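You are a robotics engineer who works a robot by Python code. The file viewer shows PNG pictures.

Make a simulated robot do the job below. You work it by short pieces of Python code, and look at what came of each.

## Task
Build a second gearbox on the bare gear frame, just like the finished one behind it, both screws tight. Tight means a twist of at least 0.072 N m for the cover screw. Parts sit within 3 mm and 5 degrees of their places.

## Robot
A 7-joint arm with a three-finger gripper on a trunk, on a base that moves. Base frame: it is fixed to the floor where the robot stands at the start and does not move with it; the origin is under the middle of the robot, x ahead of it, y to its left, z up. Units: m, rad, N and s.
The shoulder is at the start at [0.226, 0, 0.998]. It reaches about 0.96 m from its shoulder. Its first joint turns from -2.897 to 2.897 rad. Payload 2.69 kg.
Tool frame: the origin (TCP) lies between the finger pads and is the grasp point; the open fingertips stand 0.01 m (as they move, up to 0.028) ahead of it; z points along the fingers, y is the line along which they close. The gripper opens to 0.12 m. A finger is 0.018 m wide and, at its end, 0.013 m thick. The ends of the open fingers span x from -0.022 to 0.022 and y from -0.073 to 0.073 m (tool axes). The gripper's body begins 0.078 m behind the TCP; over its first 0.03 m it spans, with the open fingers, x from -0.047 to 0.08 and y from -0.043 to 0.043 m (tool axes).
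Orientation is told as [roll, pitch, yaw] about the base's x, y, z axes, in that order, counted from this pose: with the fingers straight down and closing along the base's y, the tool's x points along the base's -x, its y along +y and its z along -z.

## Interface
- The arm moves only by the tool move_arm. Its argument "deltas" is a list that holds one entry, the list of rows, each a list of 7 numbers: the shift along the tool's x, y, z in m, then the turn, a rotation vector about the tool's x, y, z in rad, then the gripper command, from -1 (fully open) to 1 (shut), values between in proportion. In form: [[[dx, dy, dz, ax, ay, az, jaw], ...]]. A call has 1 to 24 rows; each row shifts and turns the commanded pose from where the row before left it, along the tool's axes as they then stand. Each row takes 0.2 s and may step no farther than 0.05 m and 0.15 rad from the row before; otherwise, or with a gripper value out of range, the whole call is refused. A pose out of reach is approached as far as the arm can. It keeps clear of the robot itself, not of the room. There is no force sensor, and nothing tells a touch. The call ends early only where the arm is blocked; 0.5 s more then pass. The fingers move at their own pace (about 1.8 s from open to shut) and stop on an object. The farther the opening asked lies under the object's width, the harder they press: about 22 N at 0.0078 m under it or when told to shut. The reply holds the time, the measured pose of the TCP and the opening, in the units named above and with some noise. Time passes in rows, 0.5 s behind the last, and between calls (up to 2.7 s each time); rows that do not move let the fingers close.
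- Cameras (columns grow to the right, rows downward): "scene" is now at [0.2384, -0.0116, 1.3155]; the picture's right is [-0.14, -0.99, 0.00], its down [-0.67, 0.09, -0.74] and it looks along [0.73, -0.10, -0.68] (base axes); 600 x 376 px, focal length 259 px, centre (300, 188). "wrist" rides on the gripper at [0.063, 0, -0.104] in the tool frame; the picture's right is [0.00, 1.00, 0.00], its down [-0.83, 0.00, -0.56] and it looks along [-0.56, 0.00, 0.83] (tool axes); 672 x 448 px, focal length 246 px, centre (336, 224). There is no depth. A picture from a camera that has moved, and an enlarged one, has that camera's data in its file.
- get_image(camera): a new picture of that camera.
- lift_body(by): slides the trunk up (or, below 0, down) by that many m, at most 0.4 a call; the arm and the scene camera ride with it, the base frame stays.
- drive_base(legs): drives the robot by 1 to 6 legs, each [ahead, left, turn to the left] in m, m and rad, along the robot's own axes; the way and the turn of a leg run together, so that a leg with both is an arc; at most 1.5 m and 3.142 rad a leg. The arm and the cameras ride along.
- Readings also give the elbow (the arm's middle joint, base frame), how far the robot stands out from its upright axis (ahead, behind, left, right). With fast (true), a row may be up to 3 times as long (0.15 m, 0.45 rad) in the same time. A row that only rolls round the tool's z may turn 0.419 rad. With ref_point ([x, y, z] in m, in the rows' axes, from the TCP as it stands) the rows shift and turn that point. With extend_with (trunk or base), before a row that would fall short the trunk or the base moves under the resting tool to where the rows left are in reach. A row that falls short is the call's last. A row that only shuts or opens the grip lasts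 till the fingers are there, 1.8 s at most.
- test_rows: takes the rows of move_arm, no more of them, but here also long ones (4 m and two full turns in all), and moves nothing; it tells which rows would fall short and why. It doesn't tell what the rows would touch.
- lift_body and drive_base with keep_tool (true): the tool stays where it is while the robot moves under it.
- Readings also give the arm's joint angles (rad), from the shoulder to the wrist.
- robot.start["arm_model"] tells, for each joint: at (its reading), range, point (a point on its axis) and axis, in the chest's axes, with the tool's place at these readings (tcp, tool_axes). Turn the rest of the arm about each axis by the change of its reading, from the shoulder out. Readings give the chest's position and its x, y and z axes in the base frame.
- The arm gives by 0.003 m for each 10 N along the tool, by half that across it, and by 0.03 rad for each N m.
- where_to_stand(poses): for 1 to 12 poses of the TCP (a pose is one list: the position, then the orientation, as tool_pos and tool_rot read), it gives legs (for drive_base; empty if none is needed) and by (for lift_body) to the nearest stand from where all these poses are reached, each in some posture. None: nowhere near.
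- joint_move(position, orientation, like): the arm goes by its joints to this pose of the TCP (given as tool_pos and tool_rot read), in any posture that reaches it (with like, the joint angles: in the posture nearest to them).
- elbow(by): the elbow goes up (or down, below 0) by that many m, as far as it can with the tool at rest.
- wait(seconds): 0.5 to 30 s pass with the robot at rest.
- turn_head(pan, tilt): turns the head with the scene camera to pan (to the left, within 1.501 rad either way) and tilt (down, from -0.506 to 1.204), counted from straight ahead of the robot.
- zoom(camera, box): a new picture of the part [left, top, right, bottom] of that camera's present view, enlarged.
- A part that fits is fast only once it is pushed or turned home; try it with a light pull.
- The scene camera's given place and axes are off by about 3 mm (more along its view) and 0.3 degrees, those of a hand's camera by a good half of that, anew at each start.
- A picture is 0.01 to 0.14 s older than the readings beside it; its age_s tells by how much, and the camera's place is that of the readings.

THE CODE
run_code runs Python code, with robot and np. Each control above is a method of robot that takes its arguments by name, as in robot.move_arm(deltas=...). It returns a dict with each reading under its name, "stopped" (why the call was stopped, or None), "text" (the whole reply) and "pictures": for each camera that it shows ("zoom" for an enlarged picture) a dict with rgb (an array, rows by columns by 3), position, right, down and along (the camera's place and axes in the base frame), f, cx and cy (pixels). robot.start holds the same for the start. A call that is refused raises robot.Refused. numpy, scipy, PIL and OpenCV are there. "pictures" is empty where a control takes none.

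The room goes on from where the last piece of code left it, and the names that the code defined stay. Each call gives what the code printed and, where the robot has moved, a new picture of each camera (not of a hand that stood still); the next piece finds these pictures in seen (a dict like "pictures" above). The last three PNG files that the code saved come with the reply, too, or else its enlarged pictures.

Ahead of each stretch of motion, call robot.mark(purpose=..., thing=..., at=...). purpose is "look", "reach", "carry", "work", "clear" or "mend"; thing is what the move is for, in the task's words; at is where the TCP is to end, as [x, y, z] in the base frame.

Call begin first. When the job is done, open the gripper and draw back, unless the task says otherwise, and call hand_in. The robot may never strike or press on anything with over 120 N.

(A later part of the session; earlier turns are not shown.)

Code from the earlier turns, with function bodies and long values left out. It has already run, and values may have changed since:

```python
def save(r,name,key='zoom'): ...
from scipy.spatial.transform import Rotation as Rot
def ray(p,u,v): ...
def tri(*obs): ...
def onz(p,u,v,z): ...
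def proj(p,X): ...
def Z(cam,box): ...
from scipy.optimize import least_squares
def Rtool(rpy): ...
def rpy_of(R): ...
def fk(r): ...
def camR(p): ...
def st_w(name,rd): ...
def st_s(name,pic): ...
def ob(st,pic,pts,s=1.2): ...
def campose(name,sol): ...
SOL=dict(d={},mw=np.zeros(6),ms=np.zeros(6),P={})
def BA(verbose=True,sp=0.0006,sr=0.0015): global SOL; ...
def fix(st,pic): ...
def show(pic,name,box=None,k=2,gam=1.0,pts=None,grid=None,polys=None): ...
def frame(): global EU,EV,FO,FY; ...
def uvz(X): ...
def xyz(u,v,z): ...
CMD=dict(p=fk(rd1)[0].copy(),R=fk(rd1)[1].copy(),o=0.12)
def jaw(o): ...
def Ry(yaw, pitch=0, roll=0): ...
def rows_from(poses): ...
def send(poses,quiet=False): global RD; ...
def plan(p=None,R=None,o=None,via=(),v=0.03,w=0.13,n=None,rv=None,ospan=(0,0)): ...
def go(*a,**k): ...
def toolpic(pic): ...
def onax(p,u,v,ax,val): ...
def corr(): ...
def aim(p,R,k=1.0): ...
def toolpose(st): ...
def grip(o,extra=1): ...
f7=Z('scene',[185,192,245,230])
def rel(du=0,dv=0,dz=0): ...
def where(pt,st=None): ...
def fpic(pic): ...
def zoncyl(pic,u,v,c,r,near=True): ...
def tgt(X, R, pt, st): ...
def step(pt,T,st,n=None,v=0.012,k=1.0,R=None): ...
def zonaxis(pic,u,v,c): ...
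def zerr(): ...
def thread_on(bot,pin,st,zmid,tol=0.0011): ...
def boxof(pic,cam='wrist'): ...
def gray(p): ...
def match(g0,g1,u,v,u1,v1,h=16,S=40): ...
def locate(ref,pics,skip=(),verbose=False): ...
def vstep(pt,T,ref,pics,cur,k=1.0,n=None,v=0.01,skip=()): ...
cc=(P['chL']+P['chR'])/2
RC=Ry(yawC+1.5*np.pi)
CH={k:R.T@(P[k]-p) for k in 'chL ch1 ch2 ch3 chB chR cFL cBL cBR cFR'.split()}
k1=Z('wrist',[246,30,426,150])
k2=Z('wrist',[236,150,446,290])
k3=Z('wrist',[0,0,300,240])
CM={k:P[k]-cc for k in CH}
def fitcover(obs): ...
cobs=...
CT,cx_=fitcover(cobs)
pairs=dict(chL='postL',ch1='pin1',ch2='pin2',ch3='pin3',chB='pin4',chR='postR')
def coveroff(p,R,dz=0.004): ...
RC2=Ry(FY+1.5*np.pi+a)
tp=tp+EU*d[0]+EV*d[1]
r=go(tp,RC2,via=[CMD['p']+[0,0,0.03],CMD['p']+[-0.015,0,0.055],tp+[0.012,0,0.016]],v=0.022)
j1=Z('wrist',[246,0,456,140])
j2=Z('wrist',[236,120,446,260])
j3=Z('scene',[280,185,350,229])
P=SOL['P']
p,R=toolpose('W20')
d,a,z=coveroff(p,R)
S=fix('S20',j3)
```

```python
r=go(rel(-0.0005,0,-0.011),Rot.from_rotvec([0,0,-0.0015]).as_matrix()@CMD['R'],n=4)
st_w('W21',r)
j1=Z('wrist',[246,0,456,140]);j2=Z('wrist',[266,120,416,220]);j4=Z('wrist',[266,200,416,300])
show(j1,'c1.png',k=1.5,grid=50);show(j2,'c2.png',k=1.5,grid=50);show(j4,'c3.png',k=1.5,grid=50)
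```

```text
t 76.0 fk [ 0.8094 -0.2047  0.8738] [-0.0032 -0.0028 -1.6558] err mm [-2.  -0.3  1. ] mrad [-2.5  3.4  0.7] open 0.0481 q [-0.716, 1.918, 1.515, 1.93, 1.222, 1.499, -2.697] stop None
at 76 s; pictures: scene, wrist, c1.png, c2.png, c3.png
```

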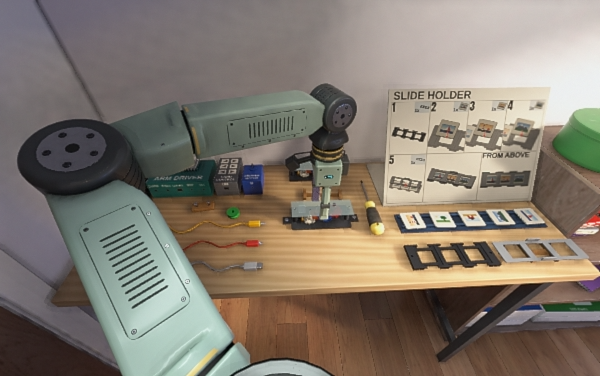

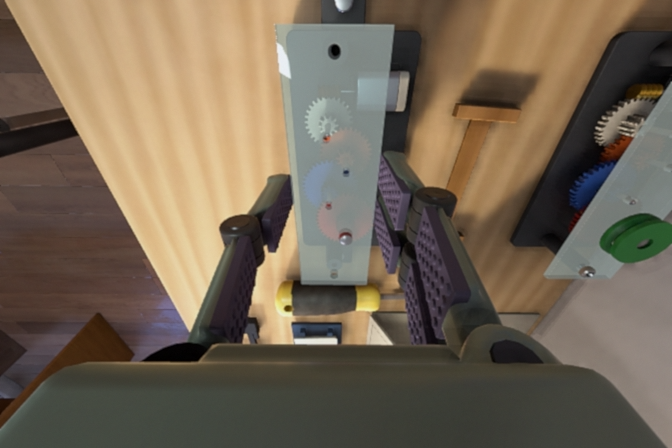

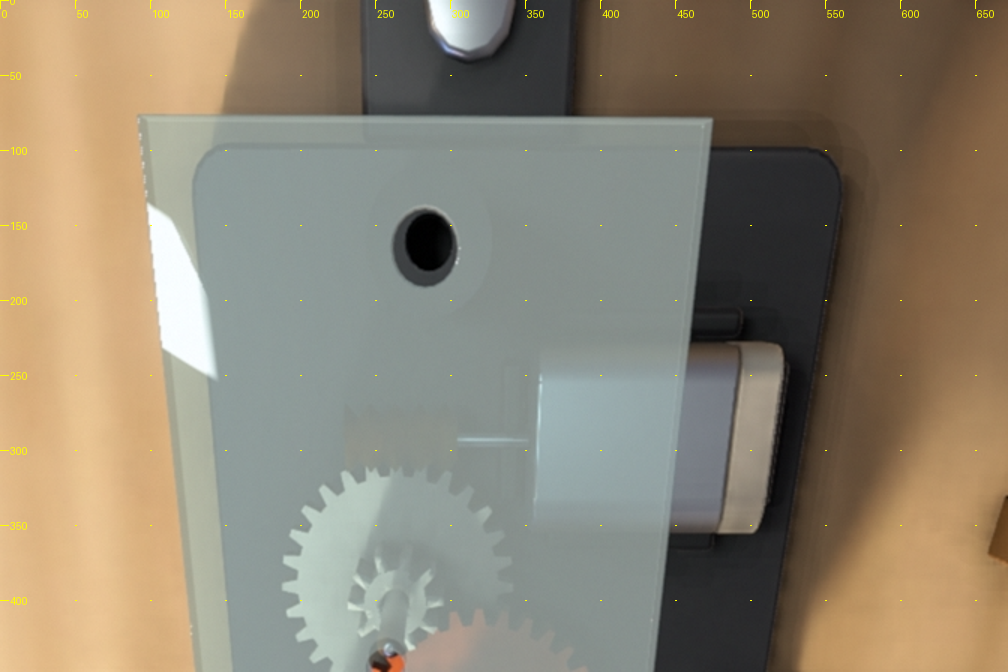

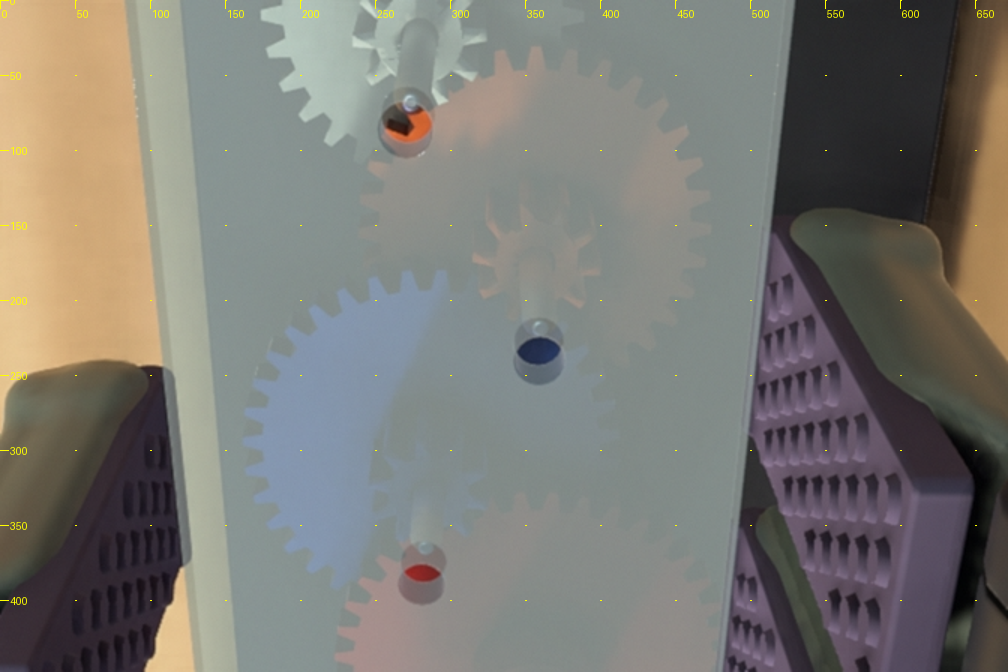

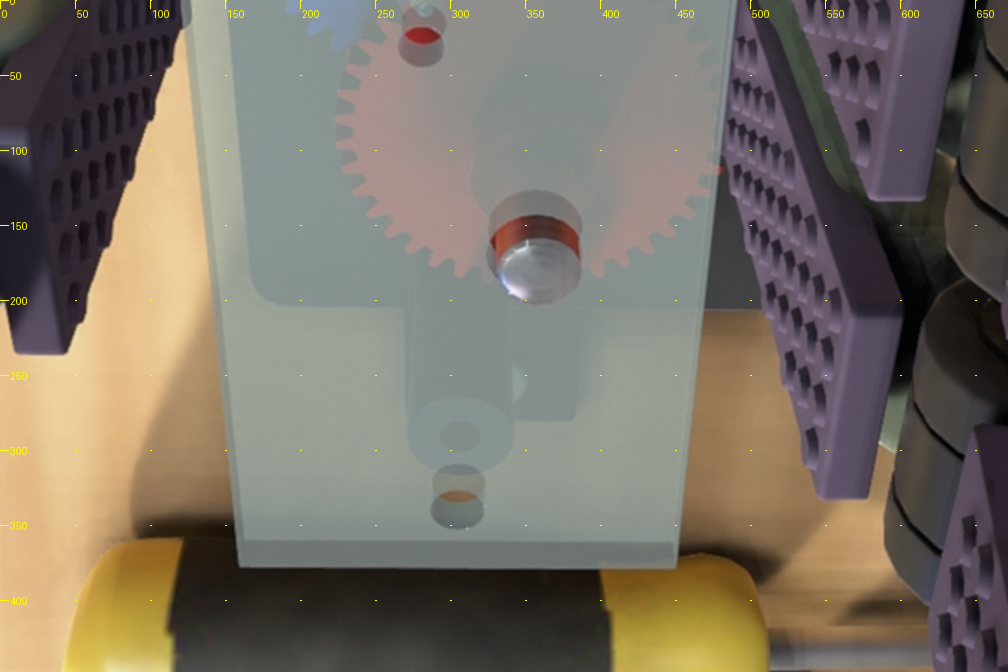

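```python
r=go(rel(0.0004,0.0003,-0.009),n=4)
st_w('W22',r)
j1=Z('wrist',[246,0,456,140]);j2=Z('wrist',[246,120,446,290]);j3=Z('scene',[280,190,360,240])
show(j1,'c1.png',k=1.5,grid=50);show(j2,'c2.png',k=1.5,grid=50);show(j3,'c3.png',k=1.5,grid=50,gam=0.8)
```

```text
t 77.0 fk [ 0.8099 -0.2035  0.867 ] [-0.0029 -0.0014 -1.6547] err mm [-1.8  0.5  3.1] mrad [-1.2  3.   1.8] open 0.0481 q [-0.716, 1.911, 1.529, 1.934, 1.234, 1.489, -2.698] stop None
at 77 s; pictures: scene, wrist, c1.png, c2.png, c3.png
```

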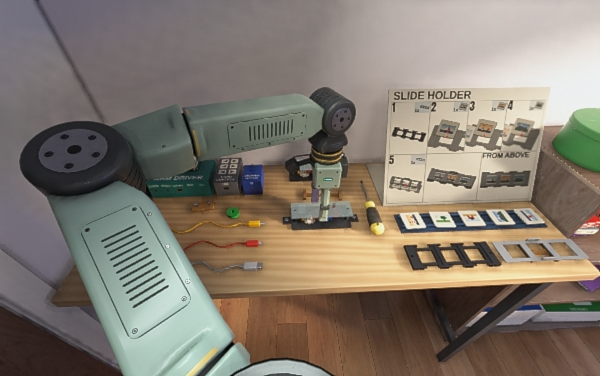

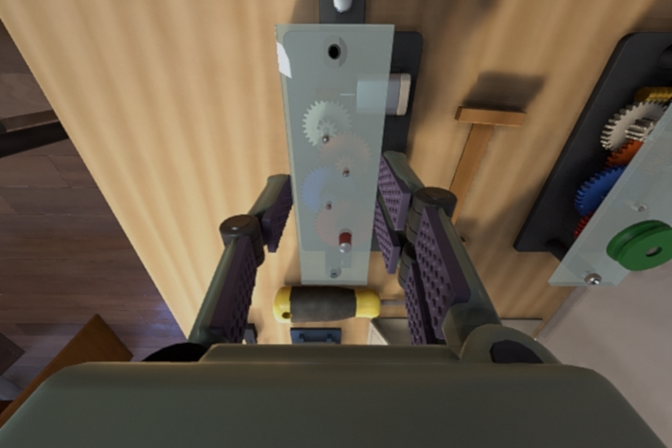

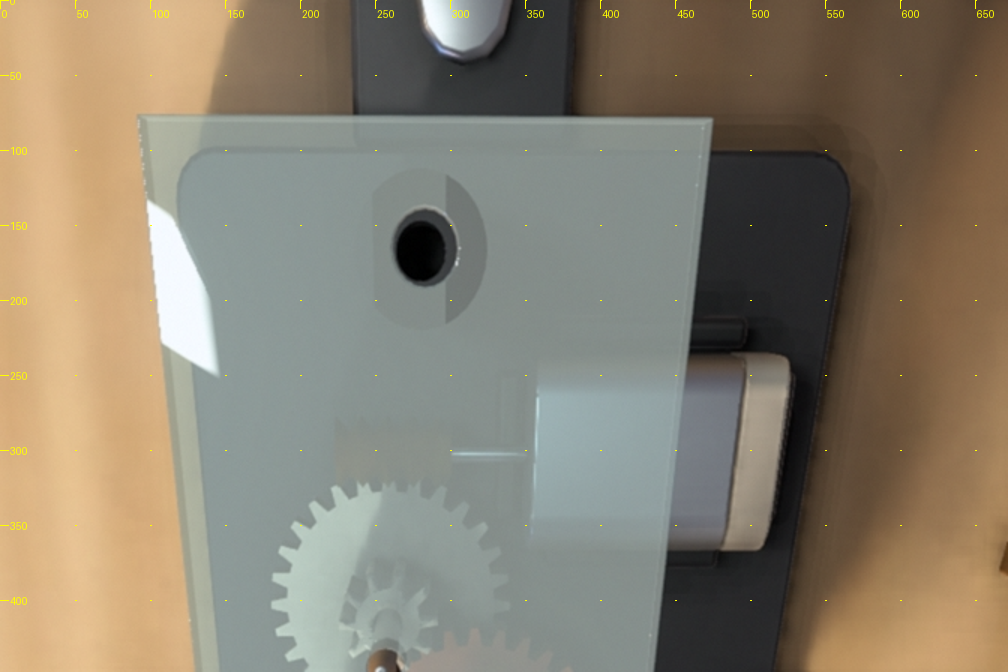

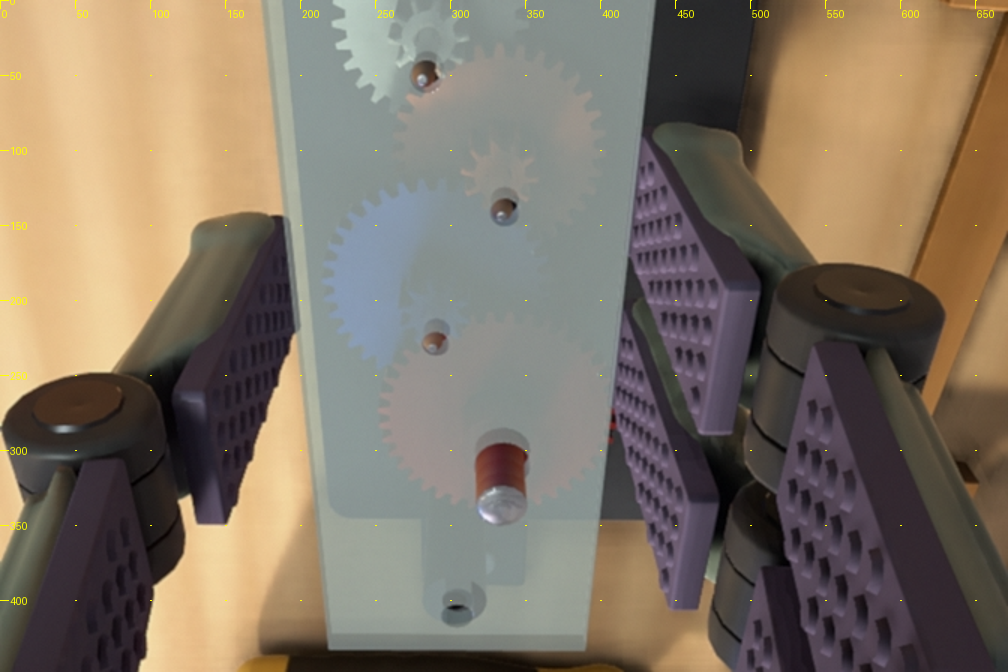

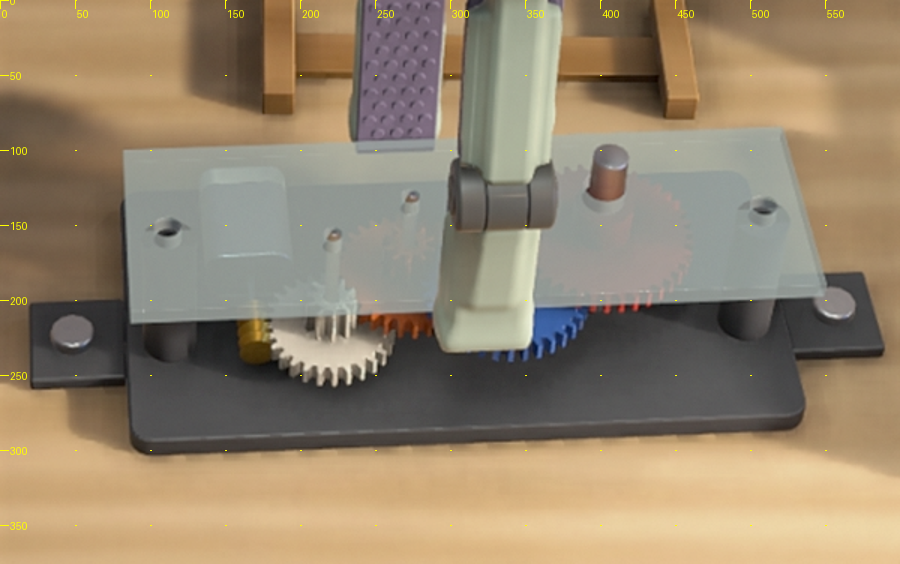

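```python
ob('W22',j1,dict(postL=(280.5,167)));ob('W22',j2,dict(pin1=(281.5,53),pin2=(334.5,142.5),pin3=(288,231.5),shaft=(334,338)))
F7=fix('S1',f7)
for u,v in [(100,42),(270,37),(330,36),(540,29),(78,198),(290,173)]: print((u,v),uvz(onz(F7,u,v,0.801)))
print('block top',[uvz(onz(F7,u,v,0.8115)) for u,v in [(69,175),(282,149),(287,88),(79,114)]])
print(uvz(P['screwA']),uvz(P['screwB']),uvz(P['pulley']))
m1=Z('scene',[145,150,275,232]);show(m1,'c1.png',k=1.5,grid=50)
m2=Z('scene',[190,198,220,217]);show(m2,'c2.png',k=1.5,grid=50,gam=0.7)
```

```text
(100, 42) [0.3446 0.106  0.801 ]
(270, 37) [0.2967 0.1057 0.801 ]
(330, 36) [0.2797 0.1053 0.801 ]
(540, 29) [0.2202 0.1053 0.801 ]
(78, 198) [0.3361 0.0458 0.801 ]
(290, 173) [0.2812 0.0522 0.801 ]
block top [array([0.3353, 0.0445, 0.8115]), array([0.2809, 0.0513, 0.8115]), array([0.2839, 0.0743, 0.8115]), array([0.3382, 0.0671, 0.8115])]
[0.2941 0.0628 0.8208] [0.3254 0.058  0.8213] [0.2273 0.034  0.8111]
at 77 s; pictures: c1.png, c2.png
```

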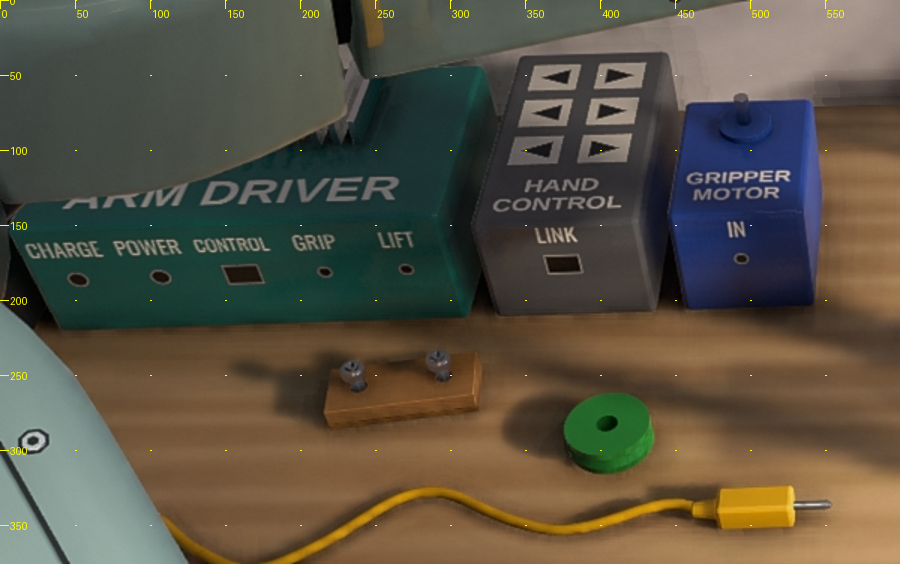

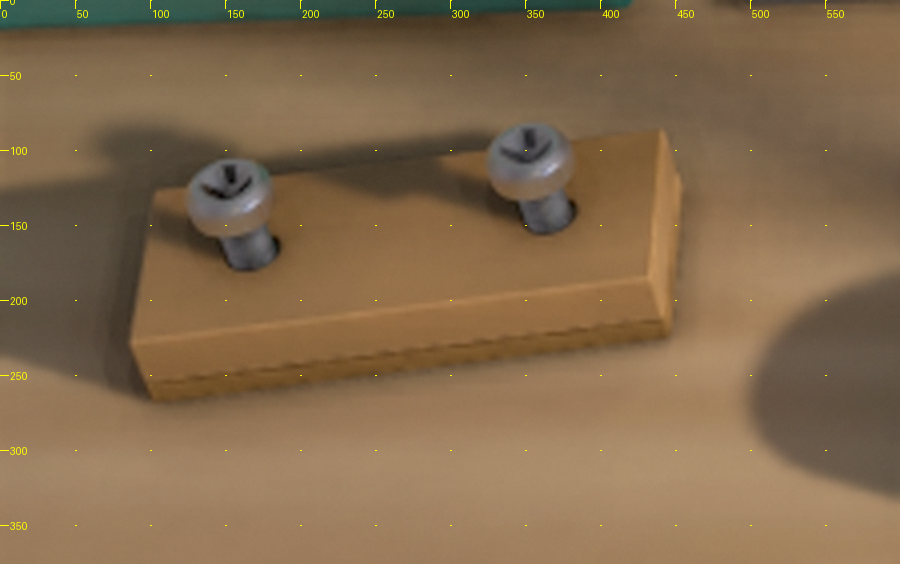

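```python
robot.mark(purpose='clear',thing='cover',at=list(map(float,rel(0,0,0.03))))
p1=rel(0,0,0.0015)
send([(p1,CMD['R'],0.038),(p1,CMD['R'],0.06)],quiet=True)
send(plan(rel(0,0,0.027),n=2),quiet=True)
RS=Ry(FY+1.5*np.pi)
tp=np.array([*P['screwA'][:2],0.864])
robot.mark(purpose='reach',thing='cover screw',at=list(map(float,tp)))
r=go(tp,RS,0.02,via=[CMD['p']+[0,0.02,0.02],tp+[-0.015,-0.03,0.05],tp+[0,0,0.03]],v=0.04)
st_w('W23',r)
k1=Z('wrist',[286,100,386,200]);k2=Z('wrist',[246,200,426,320]);k3=Z('scene',[185,185,235,217])
show(k1,'c1.png',k=1.5,grid=50,gam=0.7);show(k2,'c2.png',k=1.5,grid=50);show(k3,'c3.png',k=1.5,grid=50,gam=0.7)
```

```text
t 81.3 fk [0.9004 0.084  0.8625] [-0.0026 -0.0024 -1.6548] err mm [ 2.   0.5 -1.5] mrad [-2.1  2.8  1.1] open 0.0197 q [-1.098, 1.799, 1.539, 1.576, 1.339, 1.602, -1.972] stop None
at 81 s; pictures: scene, wrist, c1.png, c2.png, c3.png
```

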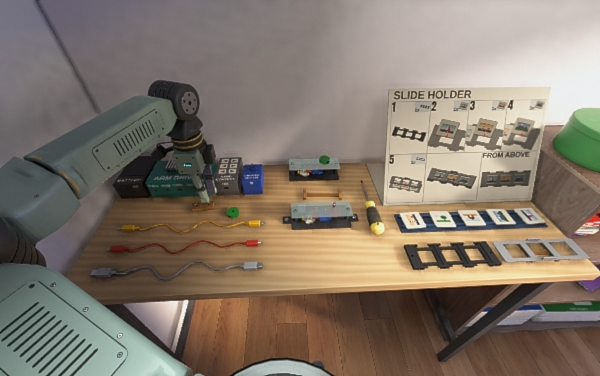

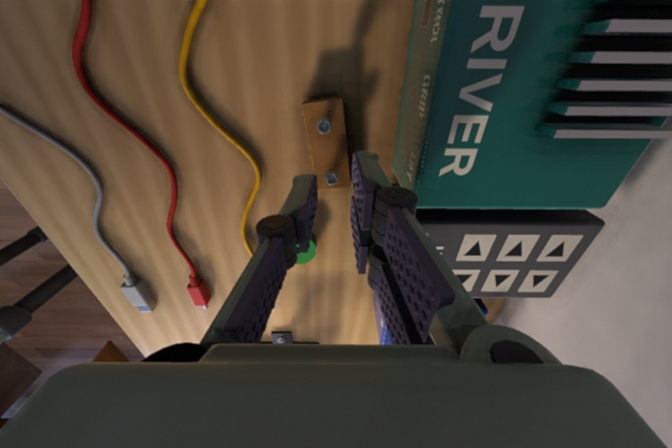

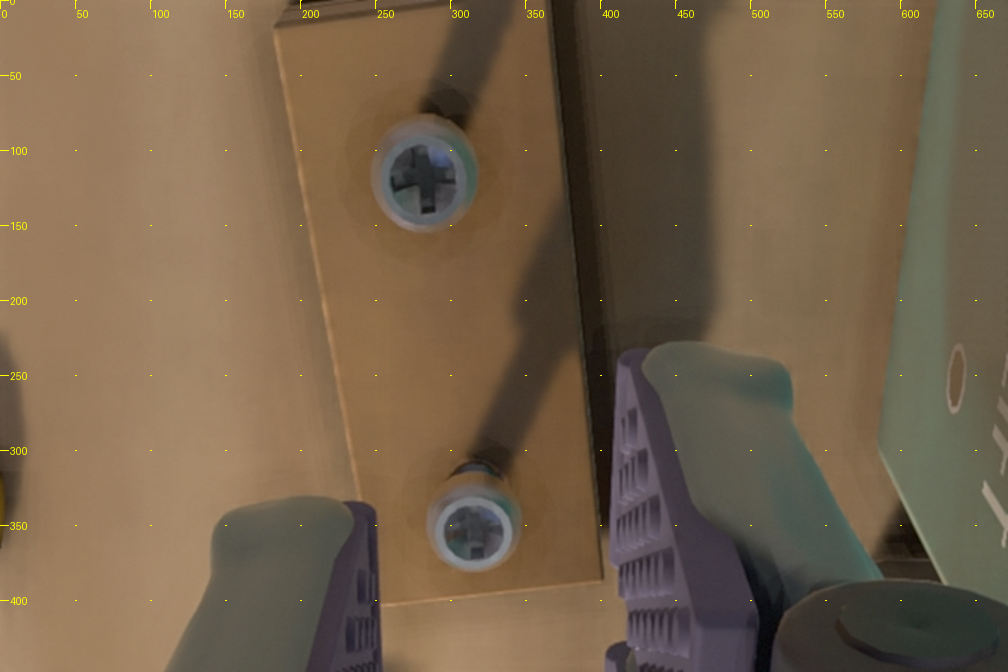

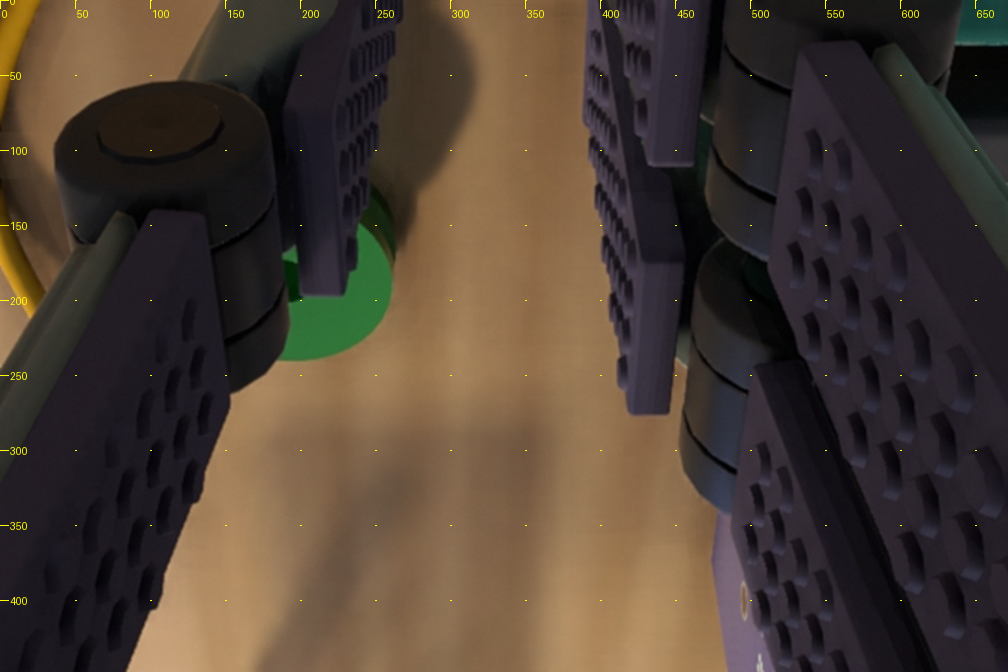

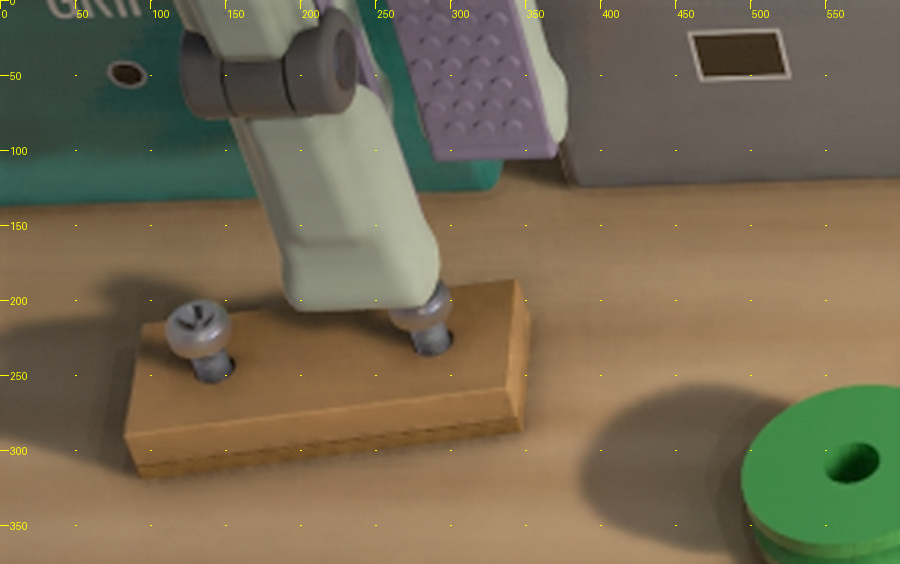

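```python
st_s('S23',k3)
ob('W23',k1,dict(screwA=(316,356),screwB=(282.5,118),blkFL=(184,19),blkFR=(255,403),blkBR=(401,386)))
ob('S23',k3,dict(screwB=(132,211.5),blkFL=(84,290),blkFR=(337,257),blkBR=(343,187),pulley=(568,308.5)),s=1.6)
m3=Z('scene',[280,155,360,240]);show(m3,'c2.png',k=2,grid=50,gam=0.8)
BA(verbose=False,sp=0.0008,sr=0.002);frame();P=SOL['P'];p,R=toolpose('W23');print(SOL['d']['W23'])
for k in 'screwA screwB blkFL blkFR blkBR pulley'.split(): print(k,uvz(P[k]),R.T@(P[k]-p))
K1=fix('W23',k1)
za=P['screwA'][2]-0.002
print('head dia',np.linalg.norm(onz(K1,284.5,350,za)-onz(K1,346.5,350,za)),np.linalg.norm(onz(K1,247,116,za)-onz(K1,319,116,za)))
m4=Z('wrist',[317,165,347,190]);show(m4,'c1.png',k=1.5,grid=50,gam=0.7)
```

```text
rms 0.48391813258739796 mw [ 0.001   0.0003  0.0002 -0.0025 -0.0004 -0.0023] ms [ 0.0006  0.0003 -0.0017 -0.0009  0.0062 -0.005 ]
[ 0.0001 -0.0001 -0.0001  0.0001  0.     -0.0002]
screwA [0.294  0.0628 0.8209] [-0.0005 -0.0021  0.0415]
screwB [0.3259 0.0587 0.8207] [ 0.0314 -0.0061  0.0417]
blkFL [0.3357 0.0458 0.81  ] [ 0.0412 -0.0191  0.0524]
blkFR [0.2813 0.053  0.8101] [-0.0131 -0.0119  0.0523]
blkBR [0.2843 0.0756 0.8098] [-0.0102  0.0108  0.0525]
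pulley [0.2272 0.0339 0.8111] [-0.0673 -0.031   0.0516]
head dia 0.00885665029429456 0.00912575259131246
at 81 s; pictures: c2.png, c1.png
```

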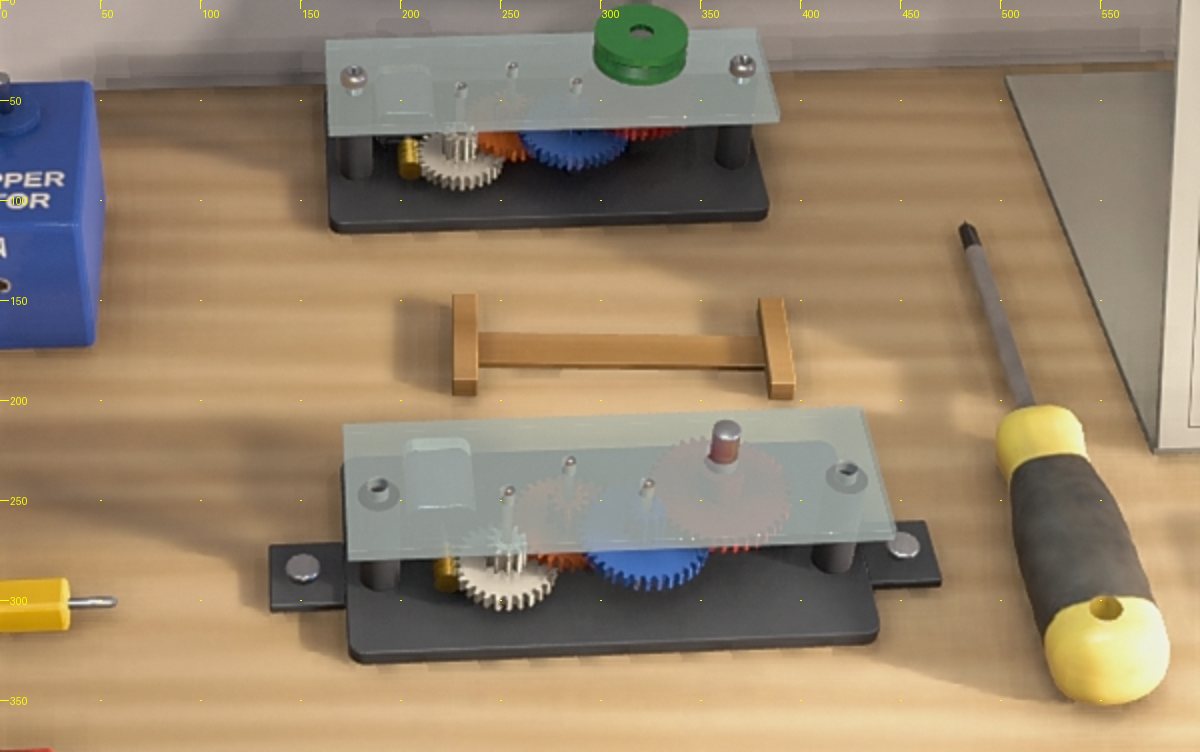

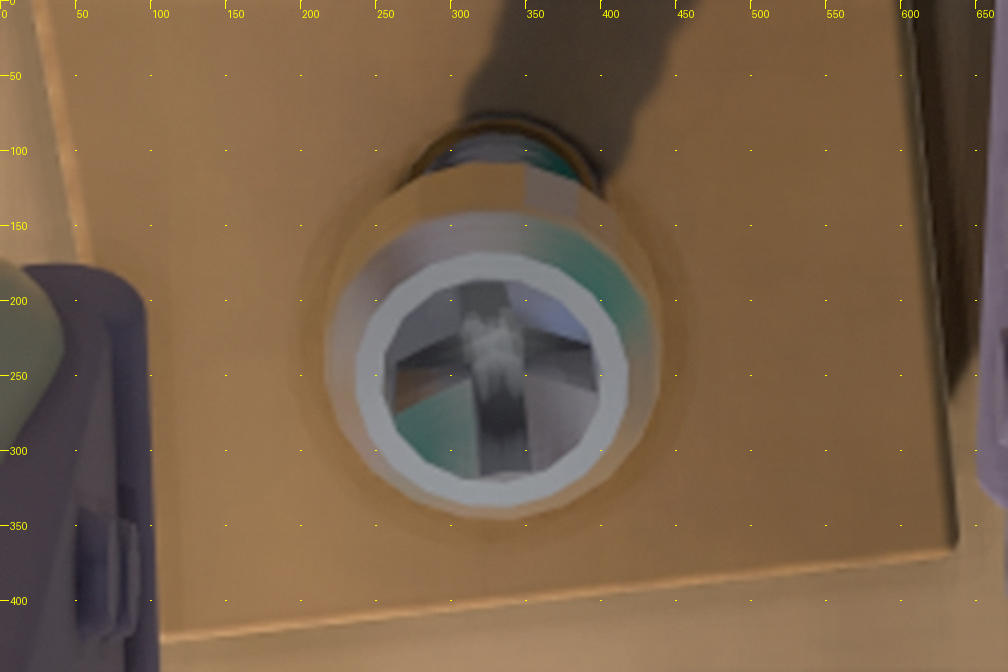

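```python
g=R.T@(P['screwA']-p)
tp=CMD['p']+RS@(g-np.array([0.0065,0,0.0222]))
robot.mark(purpose='reach',thing='cover screw',at=list(map(float,tp)))
r=go(tp,RS,0.016,via=[tp+[0,0,0.008]],v=0.01)
st_w('W24',r)
k1=Z('wrist',[291,105,381,205]);k3=Z('scene',[185,190,235,222])
show(k1,'c1.png',k=1.5,grid=50,gam=0.7);show(k3,'c2.png',k=1.5,grid=50,gam=0.7)
T=toolpic(k1);print('head top should be at',proj(T,[0.0065,0,0.0222]),'other',proj(T,[0.0384,-0.004,0.0224]))
```

```text
t 82.2 fk [0.8959 0.0756 0.8438] [-0.0004 -0.0011 -1.6558] err mm [ 0.2 -1.1 -0.9] mrad [-1.1  0.5  0.1] open 0.0156 q [-1.103, 1.78, 1.56, 1.62, 1.36, 1.571, -2.004] stop None
head top should be at [330.398  344.9058] other [293.7692  68.9341]
at 82 s; pictures: scene, wrist, c1.png, c2.png
```

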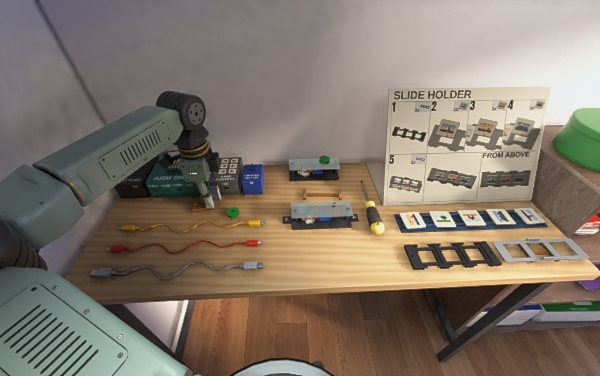

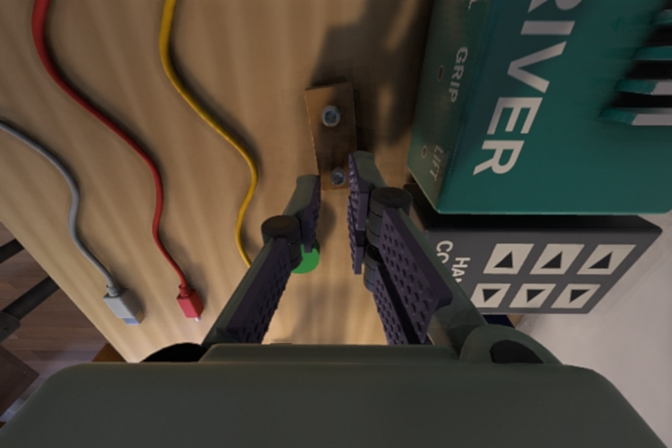

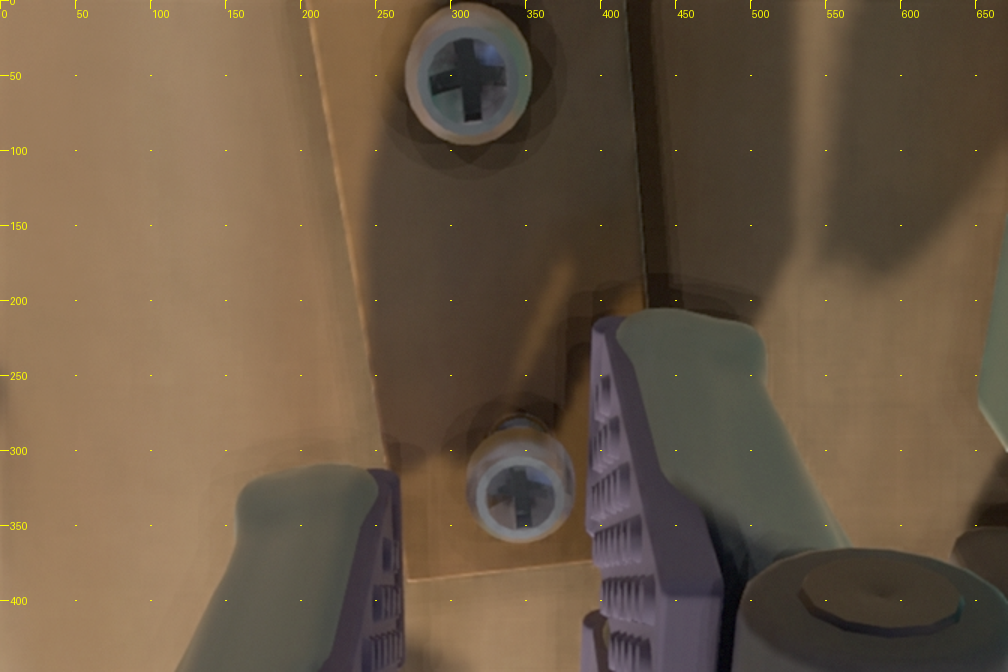

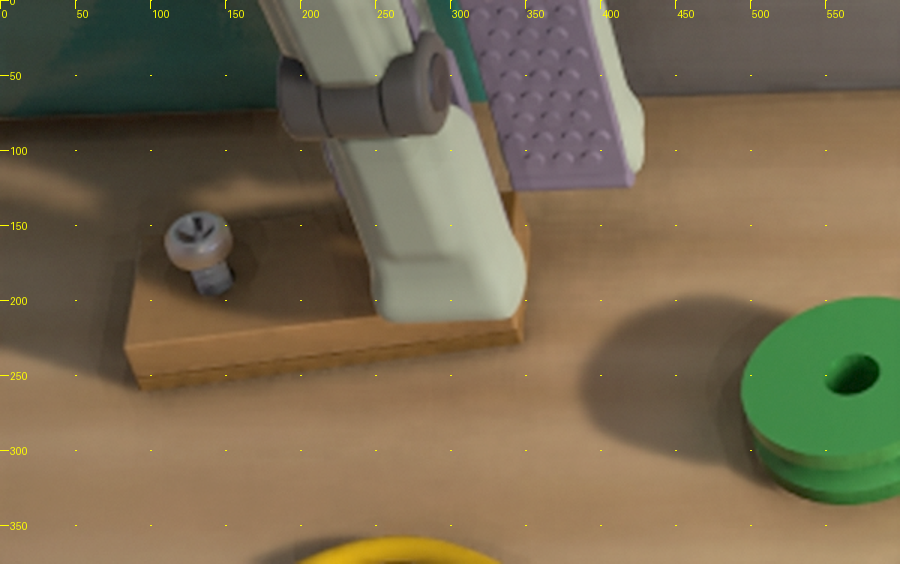

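```python
ob('W24',k1,dict(screwA=(347,331),screwB=(312.5,52),blkFR=(272,387)))
BA(verbose=False,sp=0.0008,sr=0.002);frame();P=SOL['P'];p,R=toolpose('W24');print(SOL['d']['W24'])
g=R.T@(P['screwA']-p);print(g)
r=go(CMD['p']+RS@((g-np.array([0.0065,0,0.0222]))*[0.9,0.9,1]),n=1)
k1=Z('wrist',[291,105,381,205]);show(k1,'c1.png',k=1.5,grid=50,gam=0.7)
```

```text
rms 0.48433545802041095 mw [ 0.001   0.0003  0.0002 -0.0025 -0.0005 -0.0022] ms [ 0.0006  0.0003 -0.0017 -0.0009  0.0063 -0.0048]
[-0.0002 -0.0001 -0.0003  0.0002 -0.0002  0.0003]
[0.0081 0.002  0.0226]
t 82.7 fk [0.8976 0.0775 0.843 ] [-0.0009 -0.0021 -1.6556] err mm [ 0.  -0.5 -1.3] mrad [-2.   1.1  0.3] open 0.0156 q [-1.101, 1.778, 1.562, 1.611, 1.361, 1.571, -1.997] stop None
at 83 s; pictures: scene, wrist, c1.png
```

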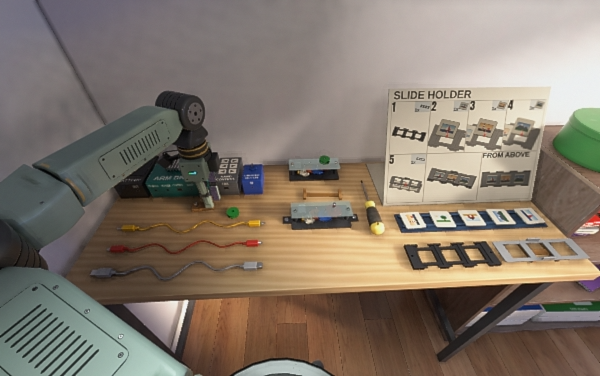

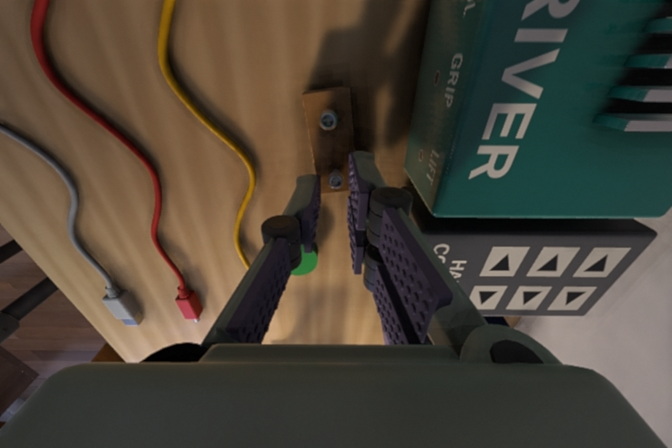

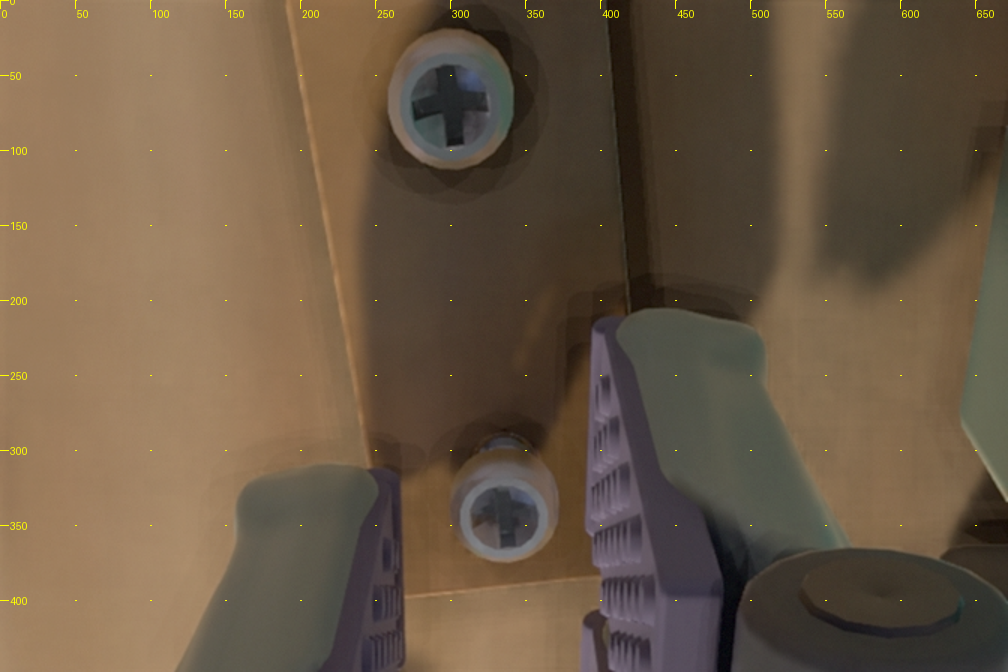

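```python
r=send([(CMD['p']+RS@np.array([0,0.0005,0]),CMD['R'],0.0)]*2)
k1=Z('wrist',[306,155,366,195]);show(k1,'c1.png',k=1.2,grid=50,gam=0.7)
if 0.0055<r['opening']<0.0095:
    robot.mark(purpose='carry',thing='cover screw',at=list(map(float,xyz(0.0595,0,0.888))))
    r=go(rel(0,0,0.022),v=0.012)
    st_w('W25',r)
    k2=Z('wrist',[306,155,366,195]);show(k2,'c2.png',k=1.2,grid=50,gam=0.7)
    k3=Z('scene',[190,188,230,214]);show(k3,'c3.png',k=1.5,grid=50,gam=0.7)
```

```text
t 83.7 fk [0.898  0.0785 0.844 ] [-0.0016 -0.0007 -1.6526] err mm [-0.1  0.5 -0.3] mrad [-0.6  1.7  3.2] open 0.0087 q [-1.1, 1.78, 1.562, 1.607, 1.36, 1.573, -1.997] stop None
t 84.6 fk [0.898  0.0777 0.8657] [-0.0014 -0.0023 -1.6533] err mm [-0.1 -0.3 -0.5] mrad [-2.1  1.6  2.6] open 0.0087 q [-1.098, 1.808, 1.536, 1.592, 1.33, 1.6, -1.99] stop None
at 85 s; pictures: scene, wrist, c1.png, c2.png, c3.png
```

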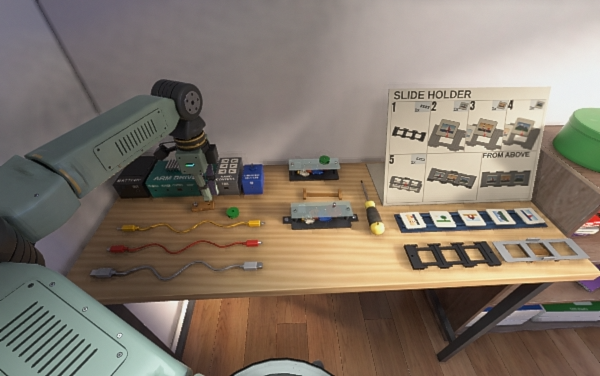

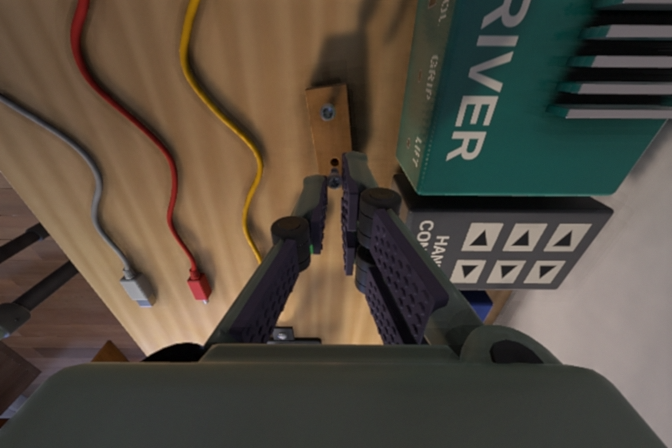

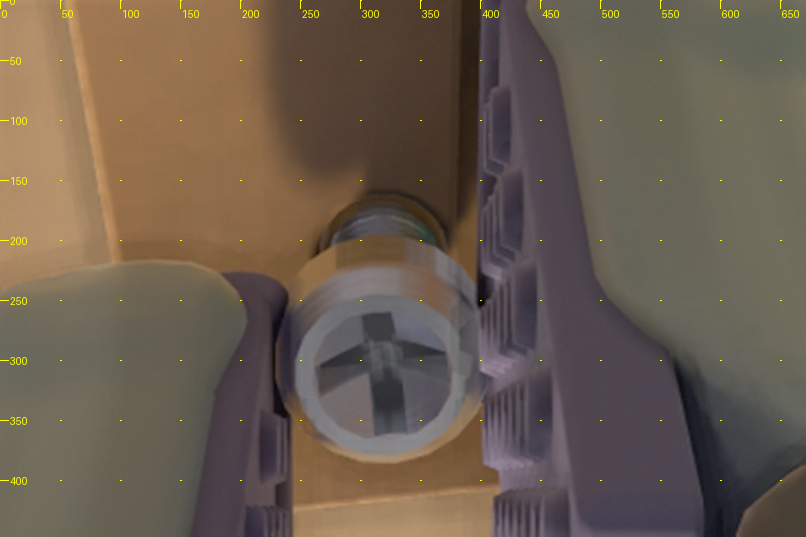

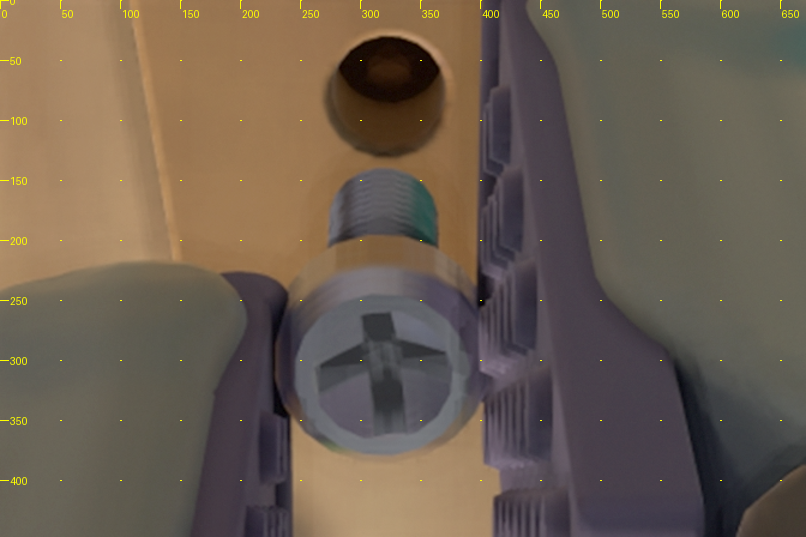

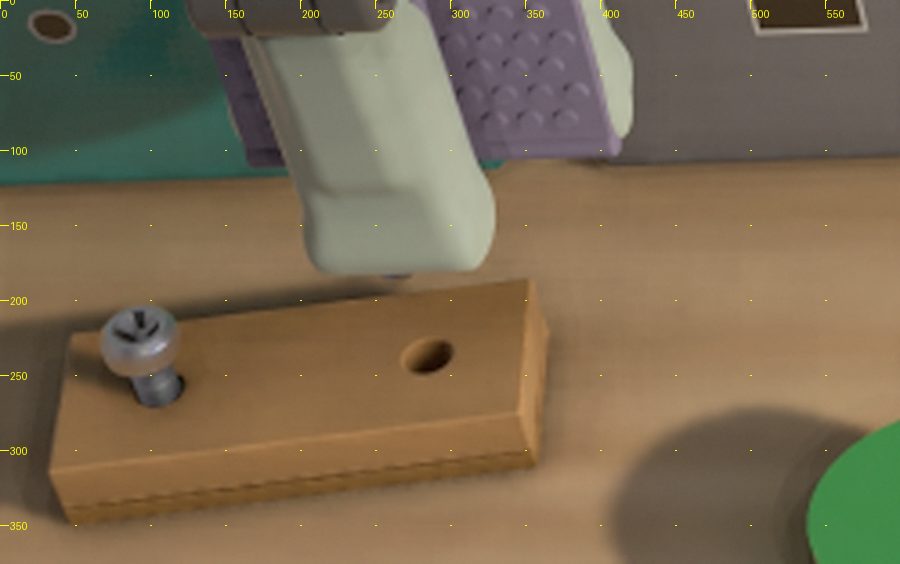

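```python
T=toolpic(k2)
hd=onax(T,319,311,2,0.022);print('head',hd,'tip if upright',onax(T,319,186,0,hd[0]))
tip=onax(T,319,186,0,hd[0]);print('shank',np.linalg.norm(onax(T,274,186,2,tip[2])-onax(T,364,186,2,tip[2])))
yawS=FY+np.radians(285);RS2=Ry(yawS)
tp=np.array([*P['postL'][:2],0.8485])-RS2@tip
robot.mark(purpose='carry',thing='cover screw',at=list(map(float,tp)))
r=go(tp,RS2,via=[CMD['p']+[-0.005,-0.01,0.035],tp+[0.005,0.025,0.025]],v=0.035)
st_w('W26',r)
j1=Z('wrist',[306,145,366,195]);j2=Z('wrist',[250,60,490,300]);j3=Z('scene',[280,190,340,228])
show(j1,'c1.png',k=1.5,grid=50,gam=0.8);show(j2,'c2.png',k=1.5,grid=50,gam=0.8);show(j3,'c3.png',k=1.5,grid=50,gam=0.8)
```

```text
head [ 0.0061 -0.0002  0.022 ] tip if upright [ 0.0061 -0.0003  0.0382]
shank 0.00487660268816651
t 87.1 fk [ 0.8167 -0.1449  0.8861] [ 0.0036  0.0011 -1.3939] err mm [-1.  -0.5 -0.6] mrad [ 1.7 -3.4  0.2] open 0.0087 q [-0.867, 1.937, 1.485, 1.948, 1.203, 1.513, -2.834] stop None
at 87 s; pictures: scene, wrist, c1.png, c2.png, c3.png
```

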